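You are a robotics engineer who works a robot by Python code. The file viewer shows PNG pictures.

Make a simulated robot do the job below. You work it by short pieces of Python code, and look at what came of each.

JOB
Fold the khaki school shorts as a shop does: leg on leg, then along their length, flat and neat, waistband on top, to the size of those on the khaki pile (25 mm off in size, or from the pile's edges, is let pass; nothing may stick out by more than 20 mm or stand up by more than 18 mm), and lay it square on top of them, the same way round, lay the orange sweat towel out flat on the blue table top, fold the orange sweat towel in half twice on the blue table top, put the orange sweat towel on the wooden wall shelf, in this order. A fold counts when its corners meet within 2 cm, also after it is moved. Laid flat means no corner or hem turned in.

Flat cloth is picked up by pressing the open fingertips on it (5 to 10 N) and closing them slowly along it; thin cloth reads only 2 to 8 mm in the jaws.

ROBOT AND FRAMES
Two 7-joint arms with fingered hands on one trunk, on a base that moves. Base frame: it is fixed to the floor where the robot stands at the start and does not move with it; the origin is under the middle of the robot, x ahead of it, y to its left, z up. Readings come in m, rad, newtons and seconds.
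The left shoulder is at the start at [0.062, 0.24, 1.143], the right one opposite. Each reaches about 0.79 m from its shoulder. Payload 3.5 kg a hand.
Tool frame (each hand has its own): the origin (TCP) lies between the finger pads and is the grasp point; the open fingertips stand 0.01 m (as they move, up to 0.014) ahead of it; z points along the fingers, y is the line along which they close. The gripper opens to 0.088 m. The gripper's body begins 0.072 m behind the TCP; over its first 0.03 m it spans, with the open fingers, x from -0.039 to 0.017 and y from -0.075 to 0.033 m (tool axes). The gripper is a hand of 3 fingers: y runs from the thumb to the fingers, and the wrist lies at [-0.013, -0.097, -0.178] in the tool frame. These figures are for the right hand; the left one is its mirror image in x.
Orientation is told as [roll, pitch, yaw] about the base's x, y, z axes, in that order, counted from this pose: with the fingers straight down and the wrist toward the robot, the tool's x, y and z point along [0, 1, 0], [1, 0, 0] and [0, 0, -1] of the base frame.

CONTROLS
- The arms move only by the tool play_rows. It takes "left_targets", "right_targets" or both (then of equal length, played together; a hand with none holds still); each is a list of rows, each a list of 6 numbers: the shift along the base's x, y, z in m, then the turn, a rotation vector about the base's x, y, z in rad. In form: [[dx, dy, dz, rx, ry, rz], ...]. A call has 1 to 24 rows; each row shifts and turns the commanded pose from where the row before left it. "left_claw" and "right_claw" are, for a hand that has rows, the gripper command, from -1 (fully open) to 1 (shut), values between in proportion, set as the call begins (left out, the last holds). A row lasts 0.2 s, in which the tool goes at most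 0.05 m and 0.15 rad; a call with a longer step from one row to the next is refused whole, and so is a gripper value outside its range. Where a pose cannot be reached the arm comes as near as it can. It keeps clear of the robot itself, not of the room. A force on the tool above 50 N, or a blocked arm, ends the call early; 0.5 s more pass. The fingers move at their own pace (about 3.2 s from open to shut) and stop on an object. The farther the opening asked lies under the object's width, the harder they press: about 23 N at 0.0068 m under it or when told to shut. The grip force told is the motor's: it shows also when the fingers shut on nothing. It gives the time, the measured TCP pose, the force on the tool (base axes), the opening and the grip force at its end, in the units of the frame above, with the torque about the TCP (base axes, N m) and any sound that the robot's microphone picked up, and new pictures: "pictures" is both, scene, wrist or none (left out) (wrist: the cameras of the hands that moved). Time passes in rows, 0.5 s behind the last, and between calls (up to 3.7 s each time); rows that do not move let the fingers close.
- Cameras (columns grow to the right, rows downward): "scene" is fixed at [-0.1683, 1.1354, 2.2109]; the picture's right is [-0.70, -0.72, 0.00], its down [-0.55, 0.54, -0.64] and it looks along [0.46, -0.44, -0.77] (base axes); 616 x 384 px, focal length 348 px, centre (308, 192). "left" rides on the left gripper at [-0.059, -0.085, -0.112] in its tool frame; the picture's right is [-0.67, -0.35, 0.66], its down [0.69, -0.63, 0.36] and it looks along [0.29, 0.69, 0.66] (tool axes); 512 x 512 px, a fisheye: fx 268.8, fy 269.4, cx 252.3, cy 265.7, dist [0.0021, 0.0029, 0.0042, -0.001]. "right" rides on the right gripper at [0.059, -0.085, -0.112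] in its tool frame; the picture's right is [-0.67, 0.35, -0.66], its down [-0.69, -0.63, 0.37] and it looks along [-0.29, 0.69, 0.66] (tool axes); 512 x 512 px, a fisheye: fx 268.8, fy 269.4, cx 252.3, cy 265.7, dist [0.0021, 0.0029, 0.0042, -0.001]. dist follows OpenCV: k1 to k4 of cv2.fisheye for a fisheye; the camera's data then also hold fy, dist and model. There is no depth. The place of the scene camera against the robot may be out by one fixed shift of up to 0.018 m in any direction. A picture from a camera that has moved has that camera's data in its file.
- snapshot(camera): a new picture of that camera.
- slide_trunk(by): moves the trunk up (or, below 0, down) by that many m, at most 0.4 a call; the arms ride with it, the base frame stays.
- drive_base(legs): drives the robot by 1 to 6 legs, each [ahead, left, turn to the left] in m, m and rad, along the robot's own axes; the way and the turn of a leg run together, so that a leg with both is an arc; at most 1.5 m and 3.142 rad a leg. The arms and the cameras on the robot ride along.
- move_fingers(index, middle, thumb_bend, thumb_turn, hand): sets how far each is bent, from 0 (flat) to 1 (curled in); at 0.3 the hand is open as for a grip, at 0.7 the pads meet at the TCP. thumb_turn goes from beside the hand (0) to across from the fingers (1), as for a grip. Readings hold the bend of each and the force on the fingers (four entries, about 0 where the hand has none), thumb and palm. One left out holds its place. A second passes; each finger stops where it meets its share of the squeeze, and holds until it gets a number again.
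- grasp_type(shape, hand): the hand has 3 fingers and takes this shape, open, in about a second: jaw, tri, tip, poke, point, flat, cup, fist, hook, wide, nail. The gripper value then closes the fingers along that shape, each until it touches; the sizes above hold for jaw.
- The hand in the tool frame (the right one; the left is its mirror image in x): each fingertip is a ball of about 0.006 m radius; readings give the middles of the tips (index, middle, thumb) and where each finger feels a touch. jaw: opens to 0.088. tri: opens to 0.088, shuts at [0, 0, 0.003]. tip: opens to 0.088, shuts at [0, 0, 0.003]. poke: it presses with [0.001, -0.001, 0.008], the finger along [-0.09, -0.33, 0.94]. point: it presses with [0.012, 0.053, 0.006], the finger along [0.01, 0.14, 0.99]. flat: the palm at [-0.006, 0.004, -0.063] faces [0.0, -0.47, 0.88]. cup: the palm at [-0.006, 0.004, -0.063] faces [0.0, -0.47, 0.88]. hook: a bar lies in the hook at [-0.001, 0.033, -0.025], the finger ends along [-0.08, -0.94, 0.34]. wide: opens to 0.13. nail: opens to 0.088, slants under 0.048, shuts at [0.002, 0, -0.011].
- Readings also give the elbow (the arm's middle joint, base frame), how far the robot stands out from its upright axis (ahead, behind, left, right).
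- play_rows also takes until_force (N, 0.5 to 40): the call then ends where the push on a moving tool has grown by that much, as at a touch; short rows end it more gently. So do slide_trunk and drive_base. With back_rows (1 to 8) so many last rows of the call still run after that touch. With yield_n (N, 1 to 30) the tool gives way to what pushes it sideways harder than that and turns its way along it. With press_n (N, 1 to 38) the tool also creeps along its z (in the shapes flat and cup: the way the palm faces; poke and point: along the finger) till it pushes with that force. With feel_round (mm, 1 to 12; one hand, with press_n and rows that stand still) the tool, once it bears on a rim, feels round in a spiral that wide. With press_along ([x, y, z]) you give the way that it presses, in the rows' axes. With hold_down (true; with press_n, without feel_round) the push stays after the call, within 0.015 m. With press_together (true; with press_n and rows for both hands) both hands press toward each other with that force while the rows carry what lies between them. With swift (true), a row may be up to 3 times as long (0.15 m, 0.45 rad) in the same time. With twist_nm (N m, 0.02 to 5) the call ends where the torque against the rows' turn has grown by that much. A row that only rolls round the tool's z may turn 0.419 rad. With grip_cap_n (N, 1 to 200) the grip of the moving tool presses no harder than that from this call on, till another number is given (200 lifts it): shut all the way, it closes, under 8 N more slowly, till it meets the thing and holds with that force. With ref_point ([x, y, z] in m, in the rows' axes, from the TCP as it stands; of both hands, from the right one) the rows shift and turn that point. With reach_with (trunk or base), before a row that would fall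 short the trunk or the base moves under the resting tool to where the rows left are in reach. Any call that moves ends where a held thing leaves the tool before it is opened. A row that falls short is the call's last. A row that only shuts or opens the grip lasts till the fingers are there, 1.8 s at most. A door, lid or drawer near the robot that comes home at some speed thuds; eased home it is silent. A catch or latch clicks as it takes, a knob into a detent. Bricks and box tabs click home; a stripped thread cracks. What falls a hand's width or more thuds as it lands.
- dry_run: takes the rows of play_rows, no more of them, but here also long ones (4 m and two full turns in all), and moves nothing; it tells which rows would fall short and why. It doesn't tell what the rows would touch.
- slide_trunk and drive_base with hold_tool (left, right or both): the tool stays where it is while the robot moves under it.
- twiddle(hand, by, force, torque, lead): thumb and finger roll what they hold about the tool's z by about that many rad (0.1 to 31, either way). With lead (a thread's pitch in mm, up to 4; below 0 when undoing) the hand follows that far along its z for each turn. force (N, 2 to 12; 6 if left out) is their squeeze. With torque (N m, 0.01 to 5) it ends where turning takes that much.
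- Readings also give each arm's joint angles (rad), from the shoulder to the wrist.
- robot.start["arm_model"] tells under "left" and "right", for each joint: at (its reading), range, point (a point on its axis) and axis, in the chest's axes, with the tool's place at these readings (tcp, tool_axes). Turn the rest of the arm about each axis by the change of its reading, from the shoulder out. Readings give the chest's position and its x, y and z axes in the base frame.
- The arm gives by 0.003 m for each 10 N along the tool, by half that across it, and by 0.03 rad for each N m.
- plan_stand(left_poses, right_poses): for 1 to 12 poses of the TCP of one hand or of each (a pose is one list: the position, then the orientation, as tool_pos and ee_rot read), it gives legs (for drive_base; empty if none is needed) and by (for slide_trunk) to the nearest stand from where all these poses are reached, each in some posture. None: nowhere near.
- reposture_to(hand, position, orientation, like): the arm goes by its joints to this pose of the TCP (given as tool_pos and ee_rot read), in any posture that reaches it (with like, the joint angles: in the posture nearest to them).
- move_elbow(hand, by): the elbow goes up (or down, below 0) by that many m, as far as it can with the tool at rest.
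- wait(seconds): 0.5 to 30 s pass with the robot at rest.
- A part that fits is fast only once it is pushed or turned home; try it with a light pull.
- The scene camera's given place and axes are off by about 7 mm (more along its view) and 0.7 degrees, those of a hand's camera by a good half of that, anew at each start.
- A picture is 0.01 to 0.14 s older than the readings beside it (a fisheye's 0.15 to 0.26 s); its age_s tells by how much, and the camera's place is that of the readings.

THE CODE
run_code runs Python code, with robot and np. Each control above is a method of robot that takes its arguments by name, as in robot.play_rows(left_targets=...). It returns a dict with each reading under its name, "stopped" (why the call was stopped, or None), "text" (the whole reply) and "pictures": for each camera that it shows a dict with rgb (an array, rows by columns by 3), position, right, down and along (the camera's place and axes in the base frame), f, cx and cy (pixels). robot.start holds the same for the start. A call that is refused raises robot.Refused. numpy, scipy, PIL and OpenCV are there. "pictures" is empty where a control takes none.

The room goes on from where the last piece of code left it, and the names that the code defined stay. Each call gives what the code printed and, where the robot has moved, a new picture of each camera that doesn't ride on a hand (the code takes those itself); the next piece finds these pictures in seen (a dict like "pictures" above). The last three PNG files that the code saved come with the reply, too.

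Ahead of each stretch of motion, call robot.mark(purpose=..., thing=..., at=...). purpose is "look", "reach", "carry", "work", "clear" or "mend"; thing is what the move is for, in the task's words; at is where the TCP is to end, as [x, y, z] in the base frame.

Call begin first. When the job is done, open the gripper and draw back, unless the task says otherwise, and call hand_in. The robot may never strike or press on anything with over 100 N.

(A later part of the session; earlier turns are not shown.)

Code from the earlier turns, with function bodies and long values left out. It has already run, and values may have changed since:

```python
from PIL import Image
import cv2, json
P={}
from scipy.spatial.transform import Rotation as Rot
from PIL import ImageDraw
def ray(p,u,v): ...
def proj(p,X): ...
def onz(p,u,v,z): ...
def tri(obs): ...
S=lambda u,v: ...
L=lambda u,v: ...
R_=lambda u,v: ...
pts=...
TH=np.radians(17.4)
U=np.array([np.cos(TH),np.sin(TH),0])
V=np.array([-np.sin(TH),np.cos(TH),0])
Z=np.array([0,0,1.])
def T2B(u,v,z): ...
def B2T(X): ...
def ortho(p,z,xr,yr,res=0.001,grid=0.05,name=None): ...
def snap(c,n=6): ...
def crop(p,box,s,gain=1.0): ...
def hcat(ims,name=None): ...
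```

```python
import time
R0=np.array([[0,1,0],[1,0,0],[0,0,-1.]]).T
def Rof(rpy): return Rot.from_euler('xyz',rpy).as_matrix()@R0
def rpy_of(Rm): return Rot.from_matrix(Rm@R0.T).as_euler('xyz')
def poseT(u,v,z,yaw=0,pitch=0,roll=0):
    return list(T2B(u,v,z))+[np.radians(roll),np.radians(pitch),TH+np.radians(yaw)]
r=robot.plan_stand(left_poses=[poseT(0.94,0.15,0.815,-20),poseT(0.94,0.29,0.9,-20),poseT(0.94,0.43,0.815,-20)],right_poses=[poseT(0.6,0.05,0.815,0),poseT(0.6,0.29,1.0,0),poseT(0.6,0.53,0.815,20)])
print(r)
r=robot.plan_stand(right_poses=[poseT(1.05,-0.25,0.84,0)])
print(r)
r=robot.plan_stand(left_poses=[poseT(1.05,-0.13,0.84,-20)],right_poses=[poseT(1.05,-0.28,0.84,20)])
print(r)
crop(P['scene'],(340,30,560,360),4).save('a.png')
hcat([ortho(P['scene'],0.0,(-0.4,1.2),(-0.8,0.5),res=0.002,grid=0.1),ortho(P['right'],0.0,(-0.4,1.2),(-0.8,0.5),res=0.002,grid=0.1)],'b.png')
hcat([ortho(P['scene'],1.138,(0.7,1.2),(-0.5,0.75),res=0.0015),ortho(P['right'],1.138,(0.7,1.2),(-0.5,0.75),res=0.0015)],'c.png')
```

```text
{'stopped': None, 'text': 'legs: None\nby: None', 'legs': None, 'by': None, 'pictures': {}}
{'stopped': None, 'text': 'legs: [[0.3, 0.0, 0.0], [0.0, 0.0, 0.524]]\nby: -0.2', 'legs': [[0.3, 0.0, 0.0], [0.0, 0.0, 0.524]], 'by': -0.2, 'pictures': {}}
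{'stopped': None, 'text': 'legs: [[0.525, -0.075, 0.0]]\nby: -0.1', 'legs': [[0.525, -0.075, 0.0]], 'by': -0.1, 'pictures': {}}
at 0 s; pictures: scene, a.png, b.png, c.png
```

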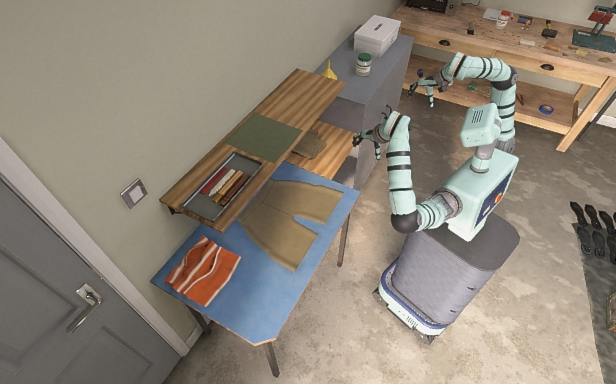

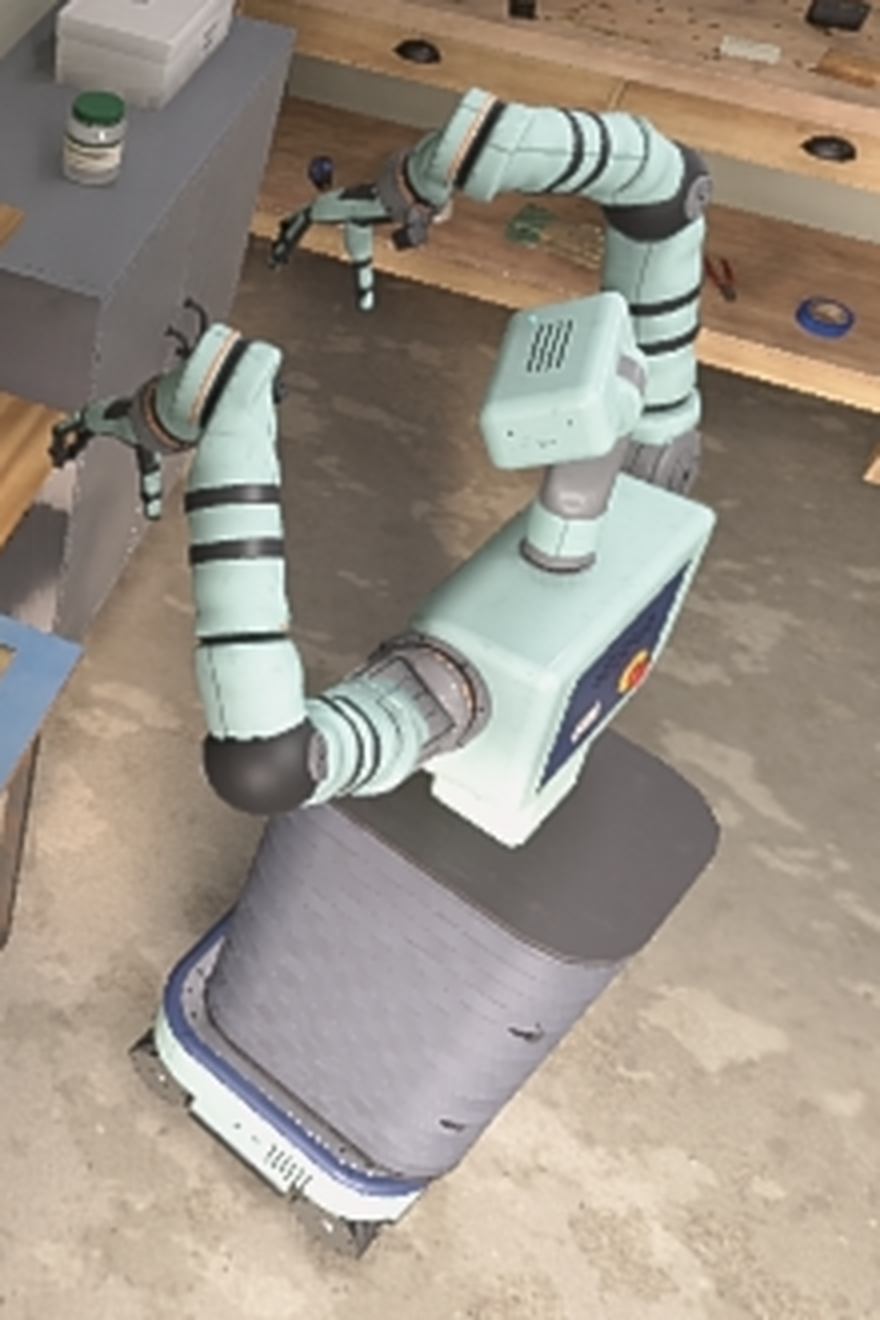

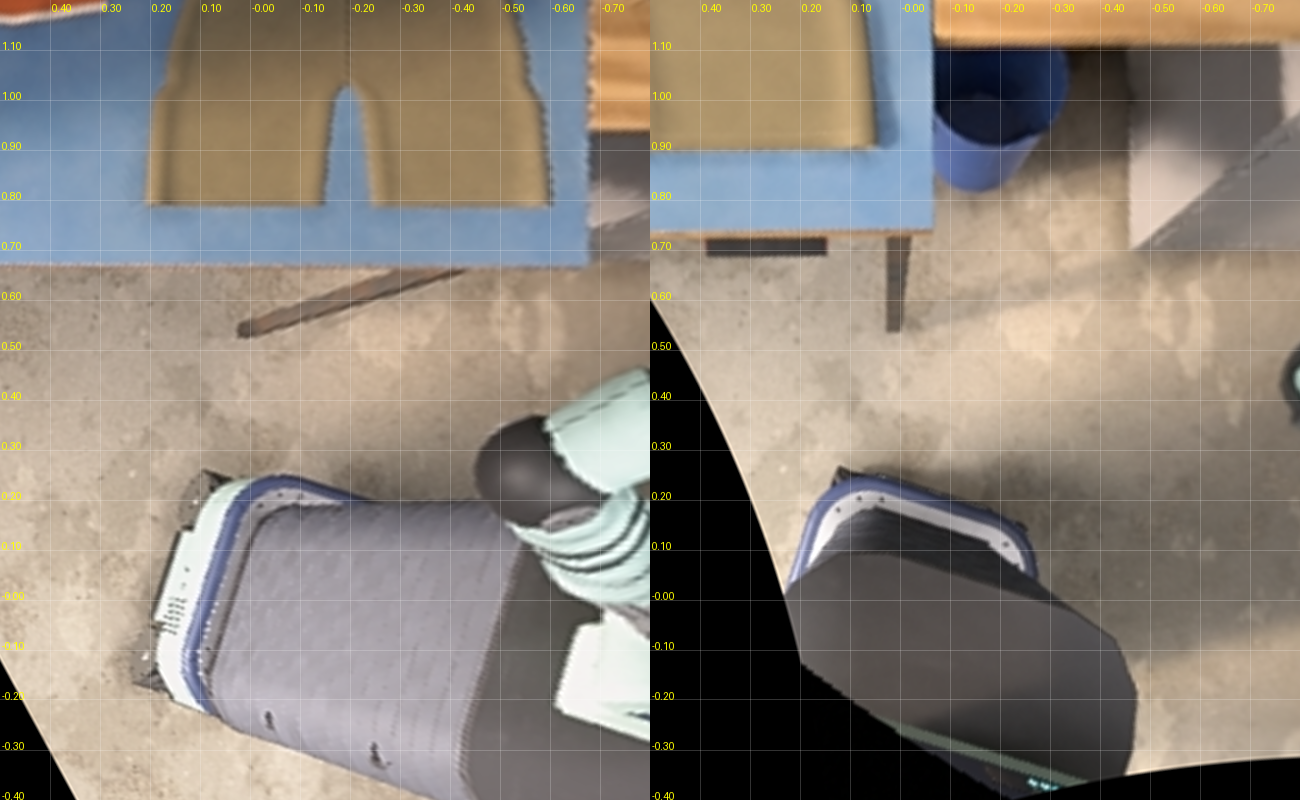

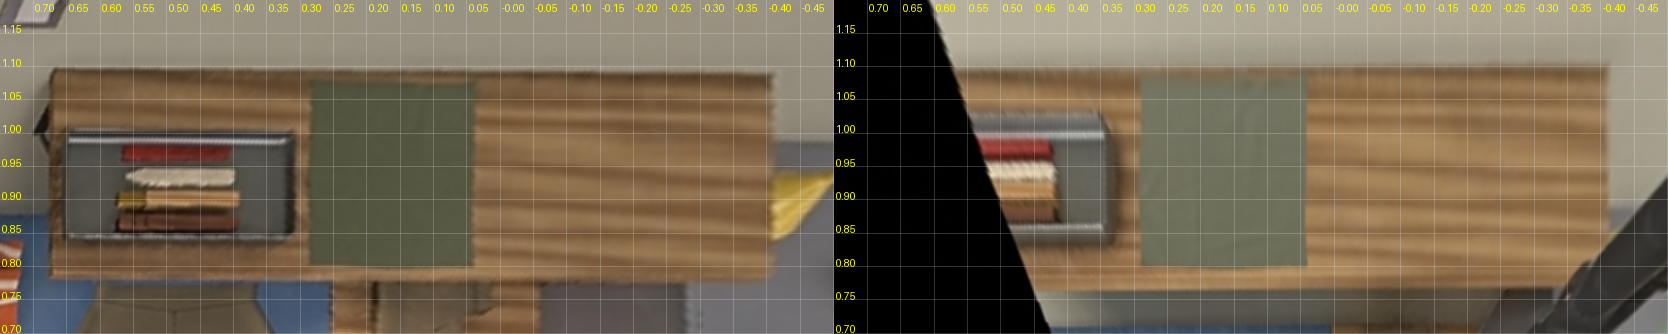

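```python
st=robot.start
def rowto(hand,pos,rpy,s=None):
    s=s or st
    d=np.array(pos)-np.array(s[hand+'_tool_pos'])
    rv=Rot.from_matrix(Rof(rpy)@Rof(s[hand+'_ee_rot']).T).as_rotvec()
    return list(d)+list(rv)
for pitch in (0,-20):
  for x in (0.55,0.65,0.7,0.75,0.8,0.85,0.9):
    r=robot.dry_run(left_targets=[rowto('left',[x,0.24,0.82],[0,np.radians(pitch),0])])
    print(pitch,x,r['text'])
print(r.keys())
```

```text
0 0.55 left hand would fall short: row 1 (row 1: joint 1, 2 at its end (1 is at the shoulder); short by 0.09 m and 0.0 rad; another posture of the arm reaches the last pose; with reach_with the robot looks for a place from which the rows are in reach)
left fingertips at the last pose, as now bent (base frame): [[0.598, 0.234, 0.82], [0.599, 0.248, 0.819], [0.499, 0.239, 0.821]]
0 0.65 left hand would fall short: row 1 (row 1: joint 1, 2 at its end (1 is at the shoulder); short by 0.162 m and 0.0 rad; another posture of the arm reaches the last pose; with reach_with the robot looks for a place from which the rows are in reach)
left fingertips at the last pose, as now bent (base frame): [[0.698, 0.234, 0.82], [0.699, 0.248, 0.819], [0.599, 0.239, 0.821]]
0 0.7 left hand would fall short: row 1 (row 1: joint 1, 2 at its end (1 is at the shoulder); short by 0.203 m and 0.0 rad; another posture of the arm reaches the last pose; with reach_with the robot looks for a place from which the rows are in reach)
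left fingertips at the last pose, as now bent (base frame): [[0.748, 0.234, 0.82], [0.749, 0.248, 0.819], [0.649, 0.239, 0.821]]
0 0.75 left hand would fall short: row 1 (row 1: joint 1, 2 at its end (1 is at the shoulder); short by 0.247 m and 0.0 rad; the last pose is in reach with the trunk moved by -0.1 m; with reach_with the robot looks for a place from which the rows are in reach)
left fingertips at the last pose, as now bent (base frame): [[0.798, 0.234, 0.82], [0.799, 0.248, 0.819], [0.699, 0.239, 0.821]]
0 0.8 left hand would fall short: row 1 (row 1: joint 1, 2 at its end (1 is at the shoulder); short by 0.294 m and 0.0 rad; the last pose is in reach with the trunk moved by -0.2 m; with reach_with the robot looks for a place from which the rows are in reach)
left fingertips at the last pose, as now bent (base frame): [[0.848, 0.234, 0.82], [0.849, 0.248, 0.819], [0.749, 0.239, 0.821]]
0 0.85 left hand would fall short: row 1 (row 1: joint 1, 2 at its end (1 is at the shoulder); short by 0.341 m and 0.0 rad; the last pose is in reach with the trunk moved by -0.2 m; with reach_with the robot looks for a place from which the rows are in reach)
left fingertips at the last pose, as now bent (base frame): [[0.898, 0.234, 0.82], [0.899, 0.248, 0.819], [0.799, 0.239, 0.821]]
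0 0.9 left hand would fall short: row 1 (row 1: joint 1, 2 at its end (1 is at the shoulder); short by 0.388 m and 0.0 rad; no clear posture reaches the last pose from here; it does with the base 0.2 m ahead and 0.0 to the left and the trunk moved by -0.15; with reach_with the robot looks for a place from which the rows are in reach)
left fingertips at the last pose, as now bent (base frame): [[0.948, 0.234, 0.82], [0.949, 0.248, 0.819], [0.849, 0.239, 0.821]]
-20 0.55 every row is in reach
left fingertips at the last pose, as now bent (base frame): [[0.595, 0.234, 0.837], [0.597, 0.248, 0.836], [0.502, 0.239, 0.804]]
-20 0.65 left hand would fall short: row 1 (row 1: joint 1, 2 at its end (1 is at the shoulder); short by 0.145 m and 0.087 rad; another posture of the arm reaches the last pose; with reach_with the robot looks for a place from which the rows are in reach)
left fingertips at the last pose, as now bent (base frame): [[0.695, 0.234, 0.837], [0.697, 0.248, 0.836], [0.602, 0.239, 0.804]]
-20 0.7 left hand would fall short: row 1 (row 1: joint 1, 2 at its end (1 is at the shoulder); short by 0.181 m and 0.105 rad; another posture of the arm reaches the last pose; with reach_with the robot looks for a place from which the rows are in reach)
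left fingertips at the last pose, as now bent (base frame): [[0.745, 0.234, 0.837], [0.747, 0.248, 0.836], [0.652, 0.239, 0.804]]
-20 0.75 left hand would fall short: row 1 (row 1: joint 1, 2 at its end (1 is at the shoulder); short by 0.22 m and 0.122 rad; another posture of the arm reaches the last pose; with reach_with the robot looks for a place from which the rows are in reach)
left fingertips at the last pose, as now bent (base frame): [[0.795, 0.234, 0.837], [0.797, 0.248, 0.836], [0.702, 0.239, 0.804]]
-20 0.8 left hand would fall short: row 1 (row 1: joint 1, 2 at its end (1 is at the shoulder); short by 0.263 m and 0.14 rad; the last pose is in reach with the trunk moved by -0.1 m; with reach_with the robot looks for a place from which the rows are in reach)
left fingertips at the last pose, as now bent (base frame): [[0.845, 0.234, 0.837], [0.847, 0.248, 0.836], [0.752, 0.239, 0.804]]
-20 0.85 left hand would fall short: row 1 (row 1: joint 1, 2 at its end (1 is at the shoulder); short by 0.308 m and 0.14 rad; the last pose is in reach with the trunk moved by -0.2 m; with reach_with the robot looks for a place from which the rows are in reach)
left fingertips at the last pose, as now bent (base frame): [[0.895, 0.234, 0.837], [0.897, 0.248, 0.836], [0.802, 0.239, 0.804]]
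-20 0.9 left hand would fall short: row 1 (row 1: joint 1, 2 at its end (1 is at the shoulder); short by 0.356 m and 0.157 rad; the last pose is in reach with the trunk moved by -0.2 m; with reach_with the robot looks for a place from which the rows are in reach)
left fingertips at the last pose, as now bent (base frame): [[0.945, 0.234, 0.837], [0.947, 0.248, 0.836], [0.852, 0.239, 0.804]]
dict_keys(['stopped', 'text', 'left hand would fall short', 'left fingertips at the last pose, as now bent (base frame)', 'pictures'])
at 0 s; pictures: scene
```

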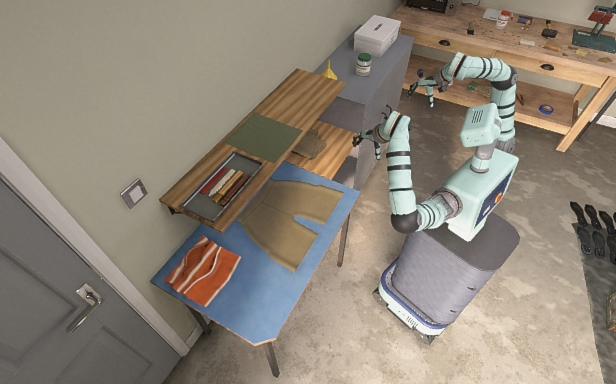

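```python
from scipy.optimize import least_squares
AM={h:{k:np.array(v) for k,v in robot.start['arm_model'][h].items()} for h in ('left','right')}
def rodr(a,t):
    K=np.array([[0,-a[2],a[1]],[a[2],0,-a[0]],[-a[1],a[0],0]]); return np.eye(3)+np.sin(t)*K+(1-np.cos(t))*K@K
def fk_c(h,q):
    m=AM[h]; Rm=np.eye(3); t=np.zeros(3); pts=[]; axs=[]
    for i in range(7):
        a=m['axis'][i]/np.linalg.norm(m['axis'][i]); p=m['point'][i]
        pts.append(Rm@p+t); axs.append(Rm@a)
        Ri=rodr(a,q[i]-m['at'][i]); t=t+Rm@(p-Ri@p); Rm=Rm@Ri
    return Rm@m['tcp']+t, Rm@m['tool_axes'].T, np.array(pts), np.array(axs)
def chest_of(s): return np.array(s['chest position']),np.array(s['chest axes']).T
def fk(h,q,ch):
    p,Rm,pts,axs=fk_c(h,q); c,C=ch
    return C@p+c, C@Rm, pts@C.T+c, axs@C.T
def ik(h,pos,Rm,ch,q0,w=0.02,qref=None,margin=0.03):
    lo=AM[h]['range'][:,0]+margin; hi=AM[h]['range'][:,1]-margin
    q0=np.clip(q0,lo+1e-4,hi-1e-4); qref=q0 if qref is None else qref
    def f(q):
        p,R1,_,_=fk(h,q,ch)
        return np.r_[(p-pos)*10,Rot.from_matrix(R1@Rm.T).as_rotvec()*2,w*(q-qref)]
    s=least_squares(f,q0,bounds=(lo,hi),max_nfev=60)
    e=f(s.x); return s.x,np.linalg.norm(e[:3])/10,np.linalg.norm(e[3:6])/2
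ch=chest_of(st)
for h in AM:
    p,Rm,pts,axs=fk(h,np.array(st[h+'_joint angles']),ch); print(h,p,rpy_of(Rm)); print(pts)
    p,Rm,pts,axs=fk_c(h,np.zeros(7)); print('zero',p); print(Rm.T); print(np.c_[pts,axs])
rng=np.random.default_rng(0)
def allik(h,pos,Rm,ch,n=30):
    out=[]
    for i in range(n):
        q0=rng.uniform(AM[h]['range'][:,0],AM[h]['range'][:,1])
        q,e1,e2=ik(h,np.array(pos),Rm,ch,q0,w=0.001)
        if e1<0.002 and e2<0.02: out.append(q)
    return out
for q in sorted(allik('left',[0.6,0.24,0.82],Rof([0,0,0]),ch,40),key=lambda q:q[2]):
    print(np.round(q,2),fk('left',q,ch)[2][3])
```

```text
left [0.3344 0.3499 1.3392] [-0.0003  0.0003 -0.    ]
[[0.0524 0.173  1.1419]
 [0.0618 0.2397 1.1428]
 [0.057  0.316  1.1908]
 [0.0631 0.4827 1.3229]
 [0.1194 0.4597 1.3971]
 [0.2376 0.3626 1.5171]
 [0.2707 0.3626 1.4731]]
zero [ 0.0097  0.2273 -0.7861]
[[-0.0003  1.      0.0016]
 [ 0.7997  0.0012 -0.6004]
 [-0.6004  0.001  -0.7997]]
[[ 0.0379  0.1713  0.0012  0.0007 -0.9549 -0.297 ]
 [ 0.0379  0.2387  0.0013  1.      0.0002  0.0017]
 [ 0.0381  0.2388 -0.089  -0.0017 -0.0016  1.    ]
 [ 0.0673  0.2392 -0.2998  0.0003 -1.     -0.0016]
 [ 0.0386  0.2393 -0.3913 -0.0017 -0.0016  1.    ]
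 [ 0.039   0.2397 -0.5857 -0.0007 -0.8667  0.4987]
 [ 0.039   0.2398 -0.6407 -0.0017 -0.0016  1.    ]]
right [0.3376 0.0466 1.4017] [-0.0001 -0.0009  0.0003]
[[ 0.0524 -0.173   1.1419]
 [ 0.0616 -0.2288  1.1787]
 [ 0.0906 -0.2339  1.2641]
 [ 0.1626 -0.2172  1.4636]
 [ 0.1926 -0.1442  1.5181]
 [ 0.2406  0.0339  1.5794]
 [ 0.2737  0.0339  1.5356]]
zero [ 0.01   -0.2281 -0.7867]
[[-0.0002  1.      0.0016]
 [ 0.7998  0.0011 -0.6003]
 [-0.6003  0.0012 -0.7998]]
[[ 0.038  -0.1747  0.0007 -0.0003 -0.9558  0.2941]
 [ 0.0381 -0.2421  0.0006 -1.     -0.0002 -0.0018]
 [ 0.0382 -0.242  -0.0898  0.0017  0.0016 -1.    ]
 [ 0.0675 -0.2417 -0.3005  0.0002 -1.     -0.0016]
 [ 0.0388 -0.2415 -0.3921  0.0018  0.0015 -1.    ]
 [ 0.0392 -0.2412 -0.5864  0.0011 -0.8652 -0.5015]
 [ 0.0394 -0.2411 -0.6414  0.0019  0.0016 -1.    ]]
[ 1.93  0.76 -2.53  1.55  0.73 -0.39  2.22] [0.3547 0.3233 1.2335]
[ 1.86  0.84 -2.39  1.55  0.86 -0.47  2.01] [0.3488 0.3471 1.2211]
[ 1.55  1.01 -1.86  1.56 -2.5   0.76 -1.91] [0.3239 0.406  1.162 ]
[ 1.55  1.01 -1.85  1.56 -2.5   0.76 -1.92] [0.3235 0.4066 1.161 ]
[ 1.51  1.02 -1.8   1.56 -2.51  0.79 -1.96] [0.3209 0.4104 1.1542]
[ 1.23  1.02 -1.37  1.56  1.06 -1.    1.42] [0.3001 0.4289 1.099 ]
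[ 1.14  1.   -1.23  1.56  1.06 -1.07  1.36] [0.2929 0.4308 1.0791]
[ 1.12  1.   -1.2   1.56 -2.67  1.08 -2.37] [0.2912 0.4309 1.0745]
[ 1.09  0.99 -1.16  1.56 -2.68  1.1  -2.4 ] [0.2893 0.4309 1.069 ]
[ 1.03  0.96 -1.05  1.56  1.05 -1.15  1.3 ] [0.2837 0.4298 1.0532]
[ 1.02  0.95 -1.03  1.56  1.04 -1.17  1.29] [0.2825 0.4293 1.0496]
[ 0.87  0.85 -0.77  1.55  1.   -1.3   1.17] [0.2685 0.4183 1.0084]
[ 0.66  0.42 -0.17  1.54  0.78 -1.6   0.81] [0.2398 0.3333 0.9159]
[ 0.65  0.41 -0.16  1.54  0.77 -1.6   0.8 ] [0.2395 0.3313 0.9148]
[ 0.65  0.33 -0.07  1.54  0.72 -1.63  0.73] [0.2373 0.3123 0.9065]
[ 0.66  0.12  0.16  1.54  0.56 -1.67  0.52] [0.235  0.2565 0.8945]
[ 0.66  0.08  0.21  1.54  0.53 -1.67  0.48] [0.2352 0.2448 0.8941]
[ 0.81 -0.24  0.64  1.55  2.39  1.61  2.27] [0.2456 0.1546 0.9161]
[ 0.95 -0.37  0.92  1.56  2.29  1.53  2.11] [0.2567 0.1148 0.9442]
[ 1.84 -0.32  2.35  1.55  2.11  0.95  1.54] [0.3258 0.0678 1.1281]
[ 1.88 -0.29  2.41  1.55  2.11  0.91  1.51] [0.3295 0.0717 1.1381]
[ 1.89 -0.27  2.44  1.55  2.11  0.9   1.5 ] [0.3309 0.0735 1.1421]
[ 1.91 -0.24  2.49  1.55 -0.58 -0.87 -1.22] [0.3341 0.0777 1.1508]
[ 1.93 -0.22  2.54  1.55 -0.59 -0.84 -1.26] [0.3367 0.0818 1.158 ]
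at 0 s; pictures: none, as the robot has not moved
```

```python
import re
def probe(x,z):
    t=robot.dry_run(left_targets=[rowto('left',[x,0.24,z],[0,0,0])])['text']
    if 'every row' in t or 'another posture of the arm reaches' in t: return 0
    m=re.search(r'in reach with the trunk moved by (-?[\d.]+)',t)
    if m: return float(m.group(1))
    return None
for z in (0.6,0.8,1.0):
    print(z,[(round(x,2),probe(x,z)) for x in np.arange(0.66,0.92,0.01)])
```

```text
0.6 [(np.float64(0.66), -0.1), (np.float64(0.67), -0.1), (np.float64(0.68), -0.1), (np.float64(0.69), -0.1), (np.float64(0.7), -0.15), (np.float64(0.71), -0.15), (np.float64(0.72), -0.15), (np.float64(0.73), -0.15), (np.float64(0.74), -0.15), (np.float64(0.75), -0.15), (np.float64(0.76), -0.2), (np.float64(0.77), -0.2), (np.float64(0.78), -0.2), (np.float64(0.79), -0.2), (np.float64(0.8), -0.2), (np.float64(0.81), -0.2), (np.float64(0.82), -0.2), (np.float64(0.83), -0.2), (np.float64(0.84), -0.2), (np.float64(0.85), None), (np.float64(0.86), None), (np.float64(0.87), None), (np.float64(0.88), None), (np.float64(0.89), None), (np.float64(0.9), None), (np.float64(0.91), None)]
0.8 [(np.float64(0.66), 0), (np.float64(0.67), 0), (np.float64(0.68), 0), (np.float64(0.69), 0), (np.float64(0.7), 0), (np.float64(0.71), 0), (np.float64(0.72), 0), (np.float64(0.73), 0), (np.float64(0.74), -0.1), (np.float64(0.75), -0.1), (np.float64(0.76), -0.1), (np.float64(0.77), -0.15), (np.float64(0.78), -0.15), (np.float64(0.79), -0.15), (np.float64(0.8), -0.2), (np.float64(0.81), -0.2), (np.float64(0.82), -0.15), (np.float64(0.83), -0.15), (np.float64(0.84), -0.2), (np.float64(0.85), -0.2), (np.float64(0.86), -0.2), (np.float64(0.87), None), (np.float64(0.88), None), (np.float64(0.89), None), (np.float64(0.9), None), (np.float64(0.91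), None)]
1.0 [(np.float64(0.66), 0), (np.float64(0.67), 0), (np.float64(0.68), 0), (np.float64(0.69), 0), (np.float64(0.7), 0), (np.float64(0.71), 0), (np.float64(0.72), 0), (np.float64(0.73), 0), (np.float64(0.74), 0), (np.float64(0.75), 0), (np.float64(0.76), 0), (np.float64(0.77), -0.05), (np.float64(0.78), -0.05), (np.float64(0.79), -0.1), (np.float64(0.8), -0.15), (np.float64(0.81), None), (np.float64(0.82), None), (np.float64(0.83), None), (np.float64(0.84), None), (np.float64(0.85), None), (np.float64(0.86), None), (np.float64(0.87), None), (np.float64(0.88), None), (np.float64(0.89), None), (np.float64(0.9), None), (np.float64(0.91), None)]
at 0 s; pictures: scene
```

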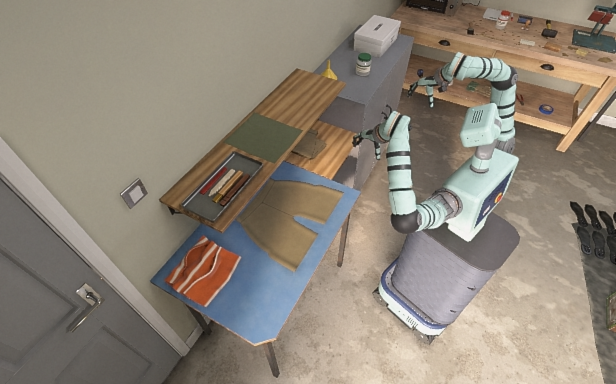

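```python
def drawT(p,polys,box,s,name,gain=1.0):
    im=crop(p,box,s,gain); d=ImageDraw.Draw(im)
    for pl,col in polys:
        pl=np.array(pl); W=np.concatenate([np.linspace(pl[i],pl[i+1],12) for i in range(len(pl)-1)])
        uv=(proj(p,W)-np.array(box[:2])+.5)*s
        d.line([tuple(x) for x in uv],fill=col,width=1)
    if name: im.save(name)
    return im
def rect(x0,x1,y0,y1,z): return [[x0,y0,z],[x1,y0,z],[x1,y1,z],[x0,y1,z],[x0,y0,z]]
def rectT(x0,x1,y0,y1,z): return [T2B(*a) for a in rect(x0,x1,y0,y1,z)]
polys=[(rect(-.2,.2,-.2,.2,0.75),'red'),(rect(-.22,.22,-.22,.22,0.1),'yellow'),(rectT(0.7,1.1,-1.2,-0.47,0.98),'cyan'),(rectT(0.7,1.1,-1.2,-0.47,0.0),'cyan'),(rectT(0.79,1.1,-0.41,0.67,1.138),'lime')]
drawT(P['scene'],polys,(270,0,560,360),4,'a.png')
drawT(P['right'],polys,(0,0,512,512),2,'b.png')
drawT(P['left'],polys,(0,0,512,512),2,'c.png')
```

```text
at 0 s; pictures: a.png, b.png, c.png
```

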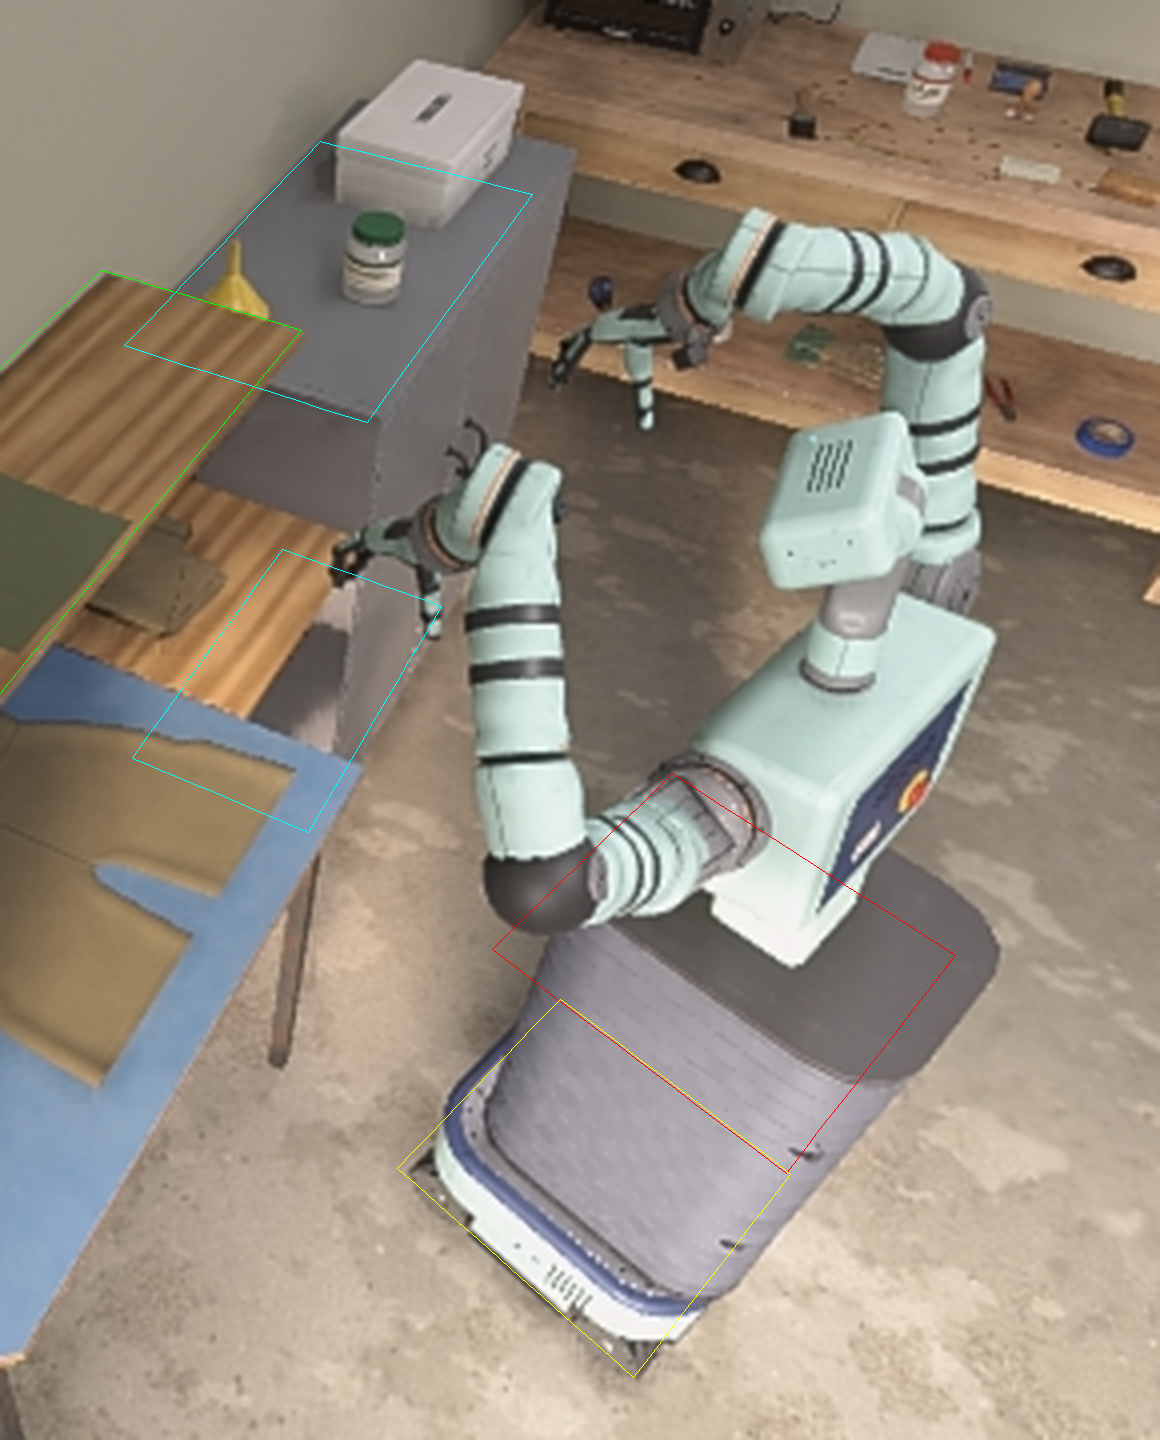

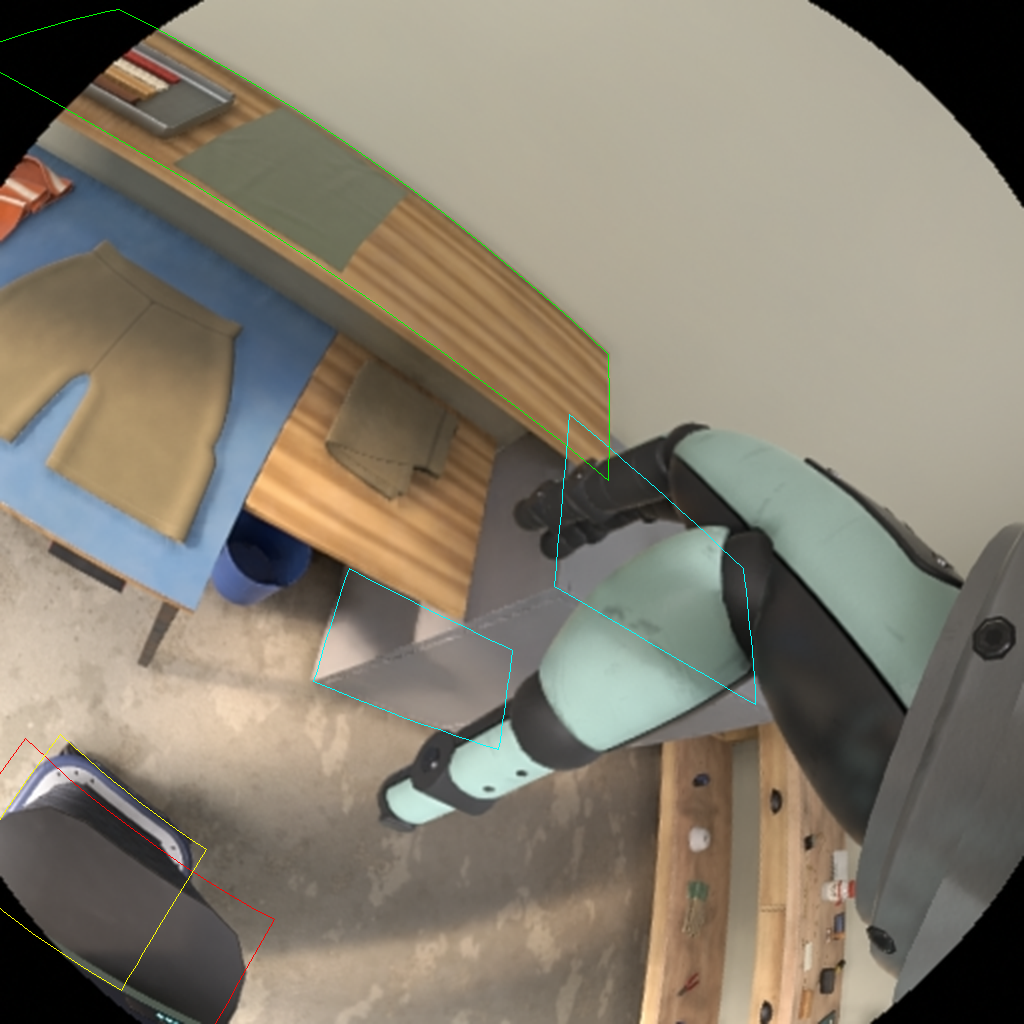

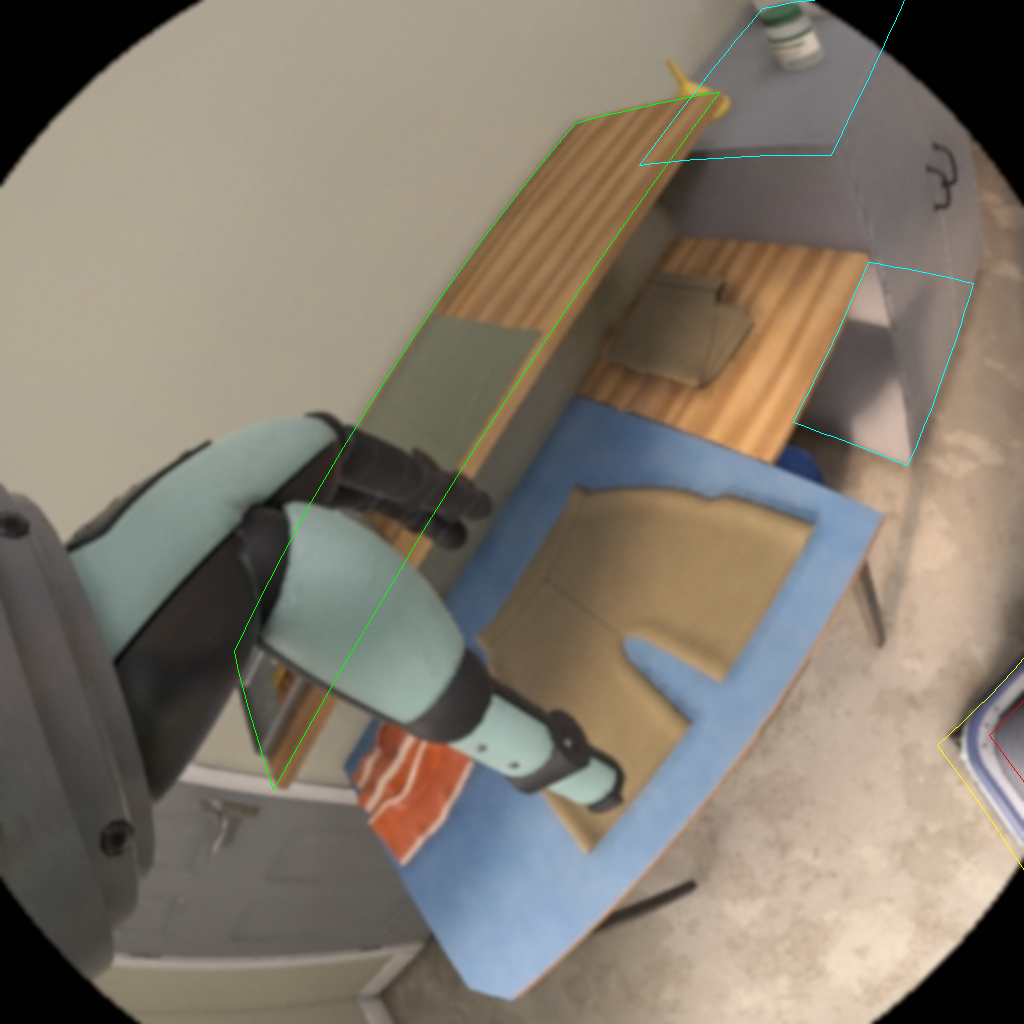

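```python
robot.mark(purpose='reach',thing='khaki school shorts',at=[float(x) for x in T2B(0.935,0.16,0.81)])
st=robot.slide_trunk(by=-0.1)
print(st['text'])
CH=[(0,chest_of(robot.start)),(-0.1,chest_of(st))]
```

```text
t: 1.8
left_tool_pos: [0.371, 0.3518, 1.209]
left_ee_rot: [-0.003, 0.073, -0.002]
left_contact_force: [2.5, -0.5, 1.1]
left_ft_torque: [-0.05, 0.34, 0.04]
left_opening: 0.0876
left_finger_force: 0.1
left_shape: jaw
left_bend: [0.3, 0.3, 0.3, 0.97]
left_finger forces: [0.1, 0.1, 0.0, 0.0, 0.0, 0.0]
left_fingertips: [[-0.0041, 0.0487, 0.0016], [0.0088, 0.05, 0.0029], [0.0, -0.0496, 0.0006]]
left_joint angles: [0.899, 2.269, 0.192, 1.733, 2.868, -2.026, 1.152]
left_elbow: [0.086, 0.472, 1.22]
right_tool_pos: [0.3748, 0.0486, 1.274]
right_ee_rot: [0.002, 0.059, 0.0]
right_contact_force: [0.1, -0.3, 1.4]
right_ft_torque: [0.08, -0.02, 0.02]
right_opening: 0.0876
right_finger_force: 0.1
right_shape: jaw
right_bend: [0.3, 0.3, 0.3, 0.97]
right_finger forces: [0.1, 0.0, 0.0, 0.1, 0.0, 0.0]
right_fingertips: [[0.0053, 0.0499, 0.0016], [-0.0093, 0.0495, 0.003], [-0.0006, -0.0501, 0.001]]
right_joint angles: [2.971, 0.667, -1.484, 1.264, 2.871, -2.241, 2.065]
right_elbow: [0.238, -0.221, 1.336]
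trunk travel left (down, up): [-0.123, 0.331]
robot x, y, heading: [0.0, -0.0038, -0.0]
stands out: [0.44, 0.24, 0.55, 0.29]
chest position: [0.0573, 0.0014, 1.0373]
chest axes: [[0.9586, -0.0004, -0.2847], [0.0, 1.0, -0.0014], [0.2847, 0.0013, 0.9586]]
the left hand was carried 0.035 m aside
the right hand was carried 0.035 m aside
at 2 s; pictures: scene
```

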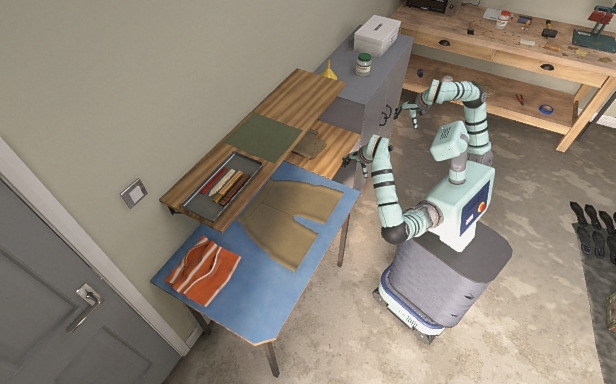

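```python
for c in P: P[c]=snap(c,6)
ch=chest_of(st)
def boxlines(lo,hi,f):
    out=[]
    for z in (lo[2],hi[2]): out.append([f(np.array(a)) for a in rect(lo[0],hi[0],lo[1],hi[1],z)])
    for x in (lo[0],hi[0]):
        for y in (lo[1],hi[1]): out.append([f(np.array([x,y,lo[2]])),f(np.array([x,y,hi[2]]))])
    return out
fc=lambda a: ch[1]@a+ch[0]
polys=[(l,'red') for l in boxlines([-.09,-.15,-.17],[.11,.15,.09],fc)]+[(l,'blue') for l in boxlines([-.03,-.07,.22],[.12,.07,.36],fc)]+[(rect(-.23,.18,-.18,.18,0.78),'yellow')]
for h in ('left','right'):
    p,Rm,pts,axs=fk(h,np.array(st[h+'_joint angles']),ch)
    polys.append((list(pts)+[p],'magenta'))
a=drawT(P['scene'],polys,(330,60,530,330),5,'a.png')
drawT(P['right'],polys,(0,0,512,512),2,'b.png')
crop(P['scene'],(330,60,530,330),5).save('c.png')
```

```text
at 2 s; pictures: a.png, b.png, c.png
```

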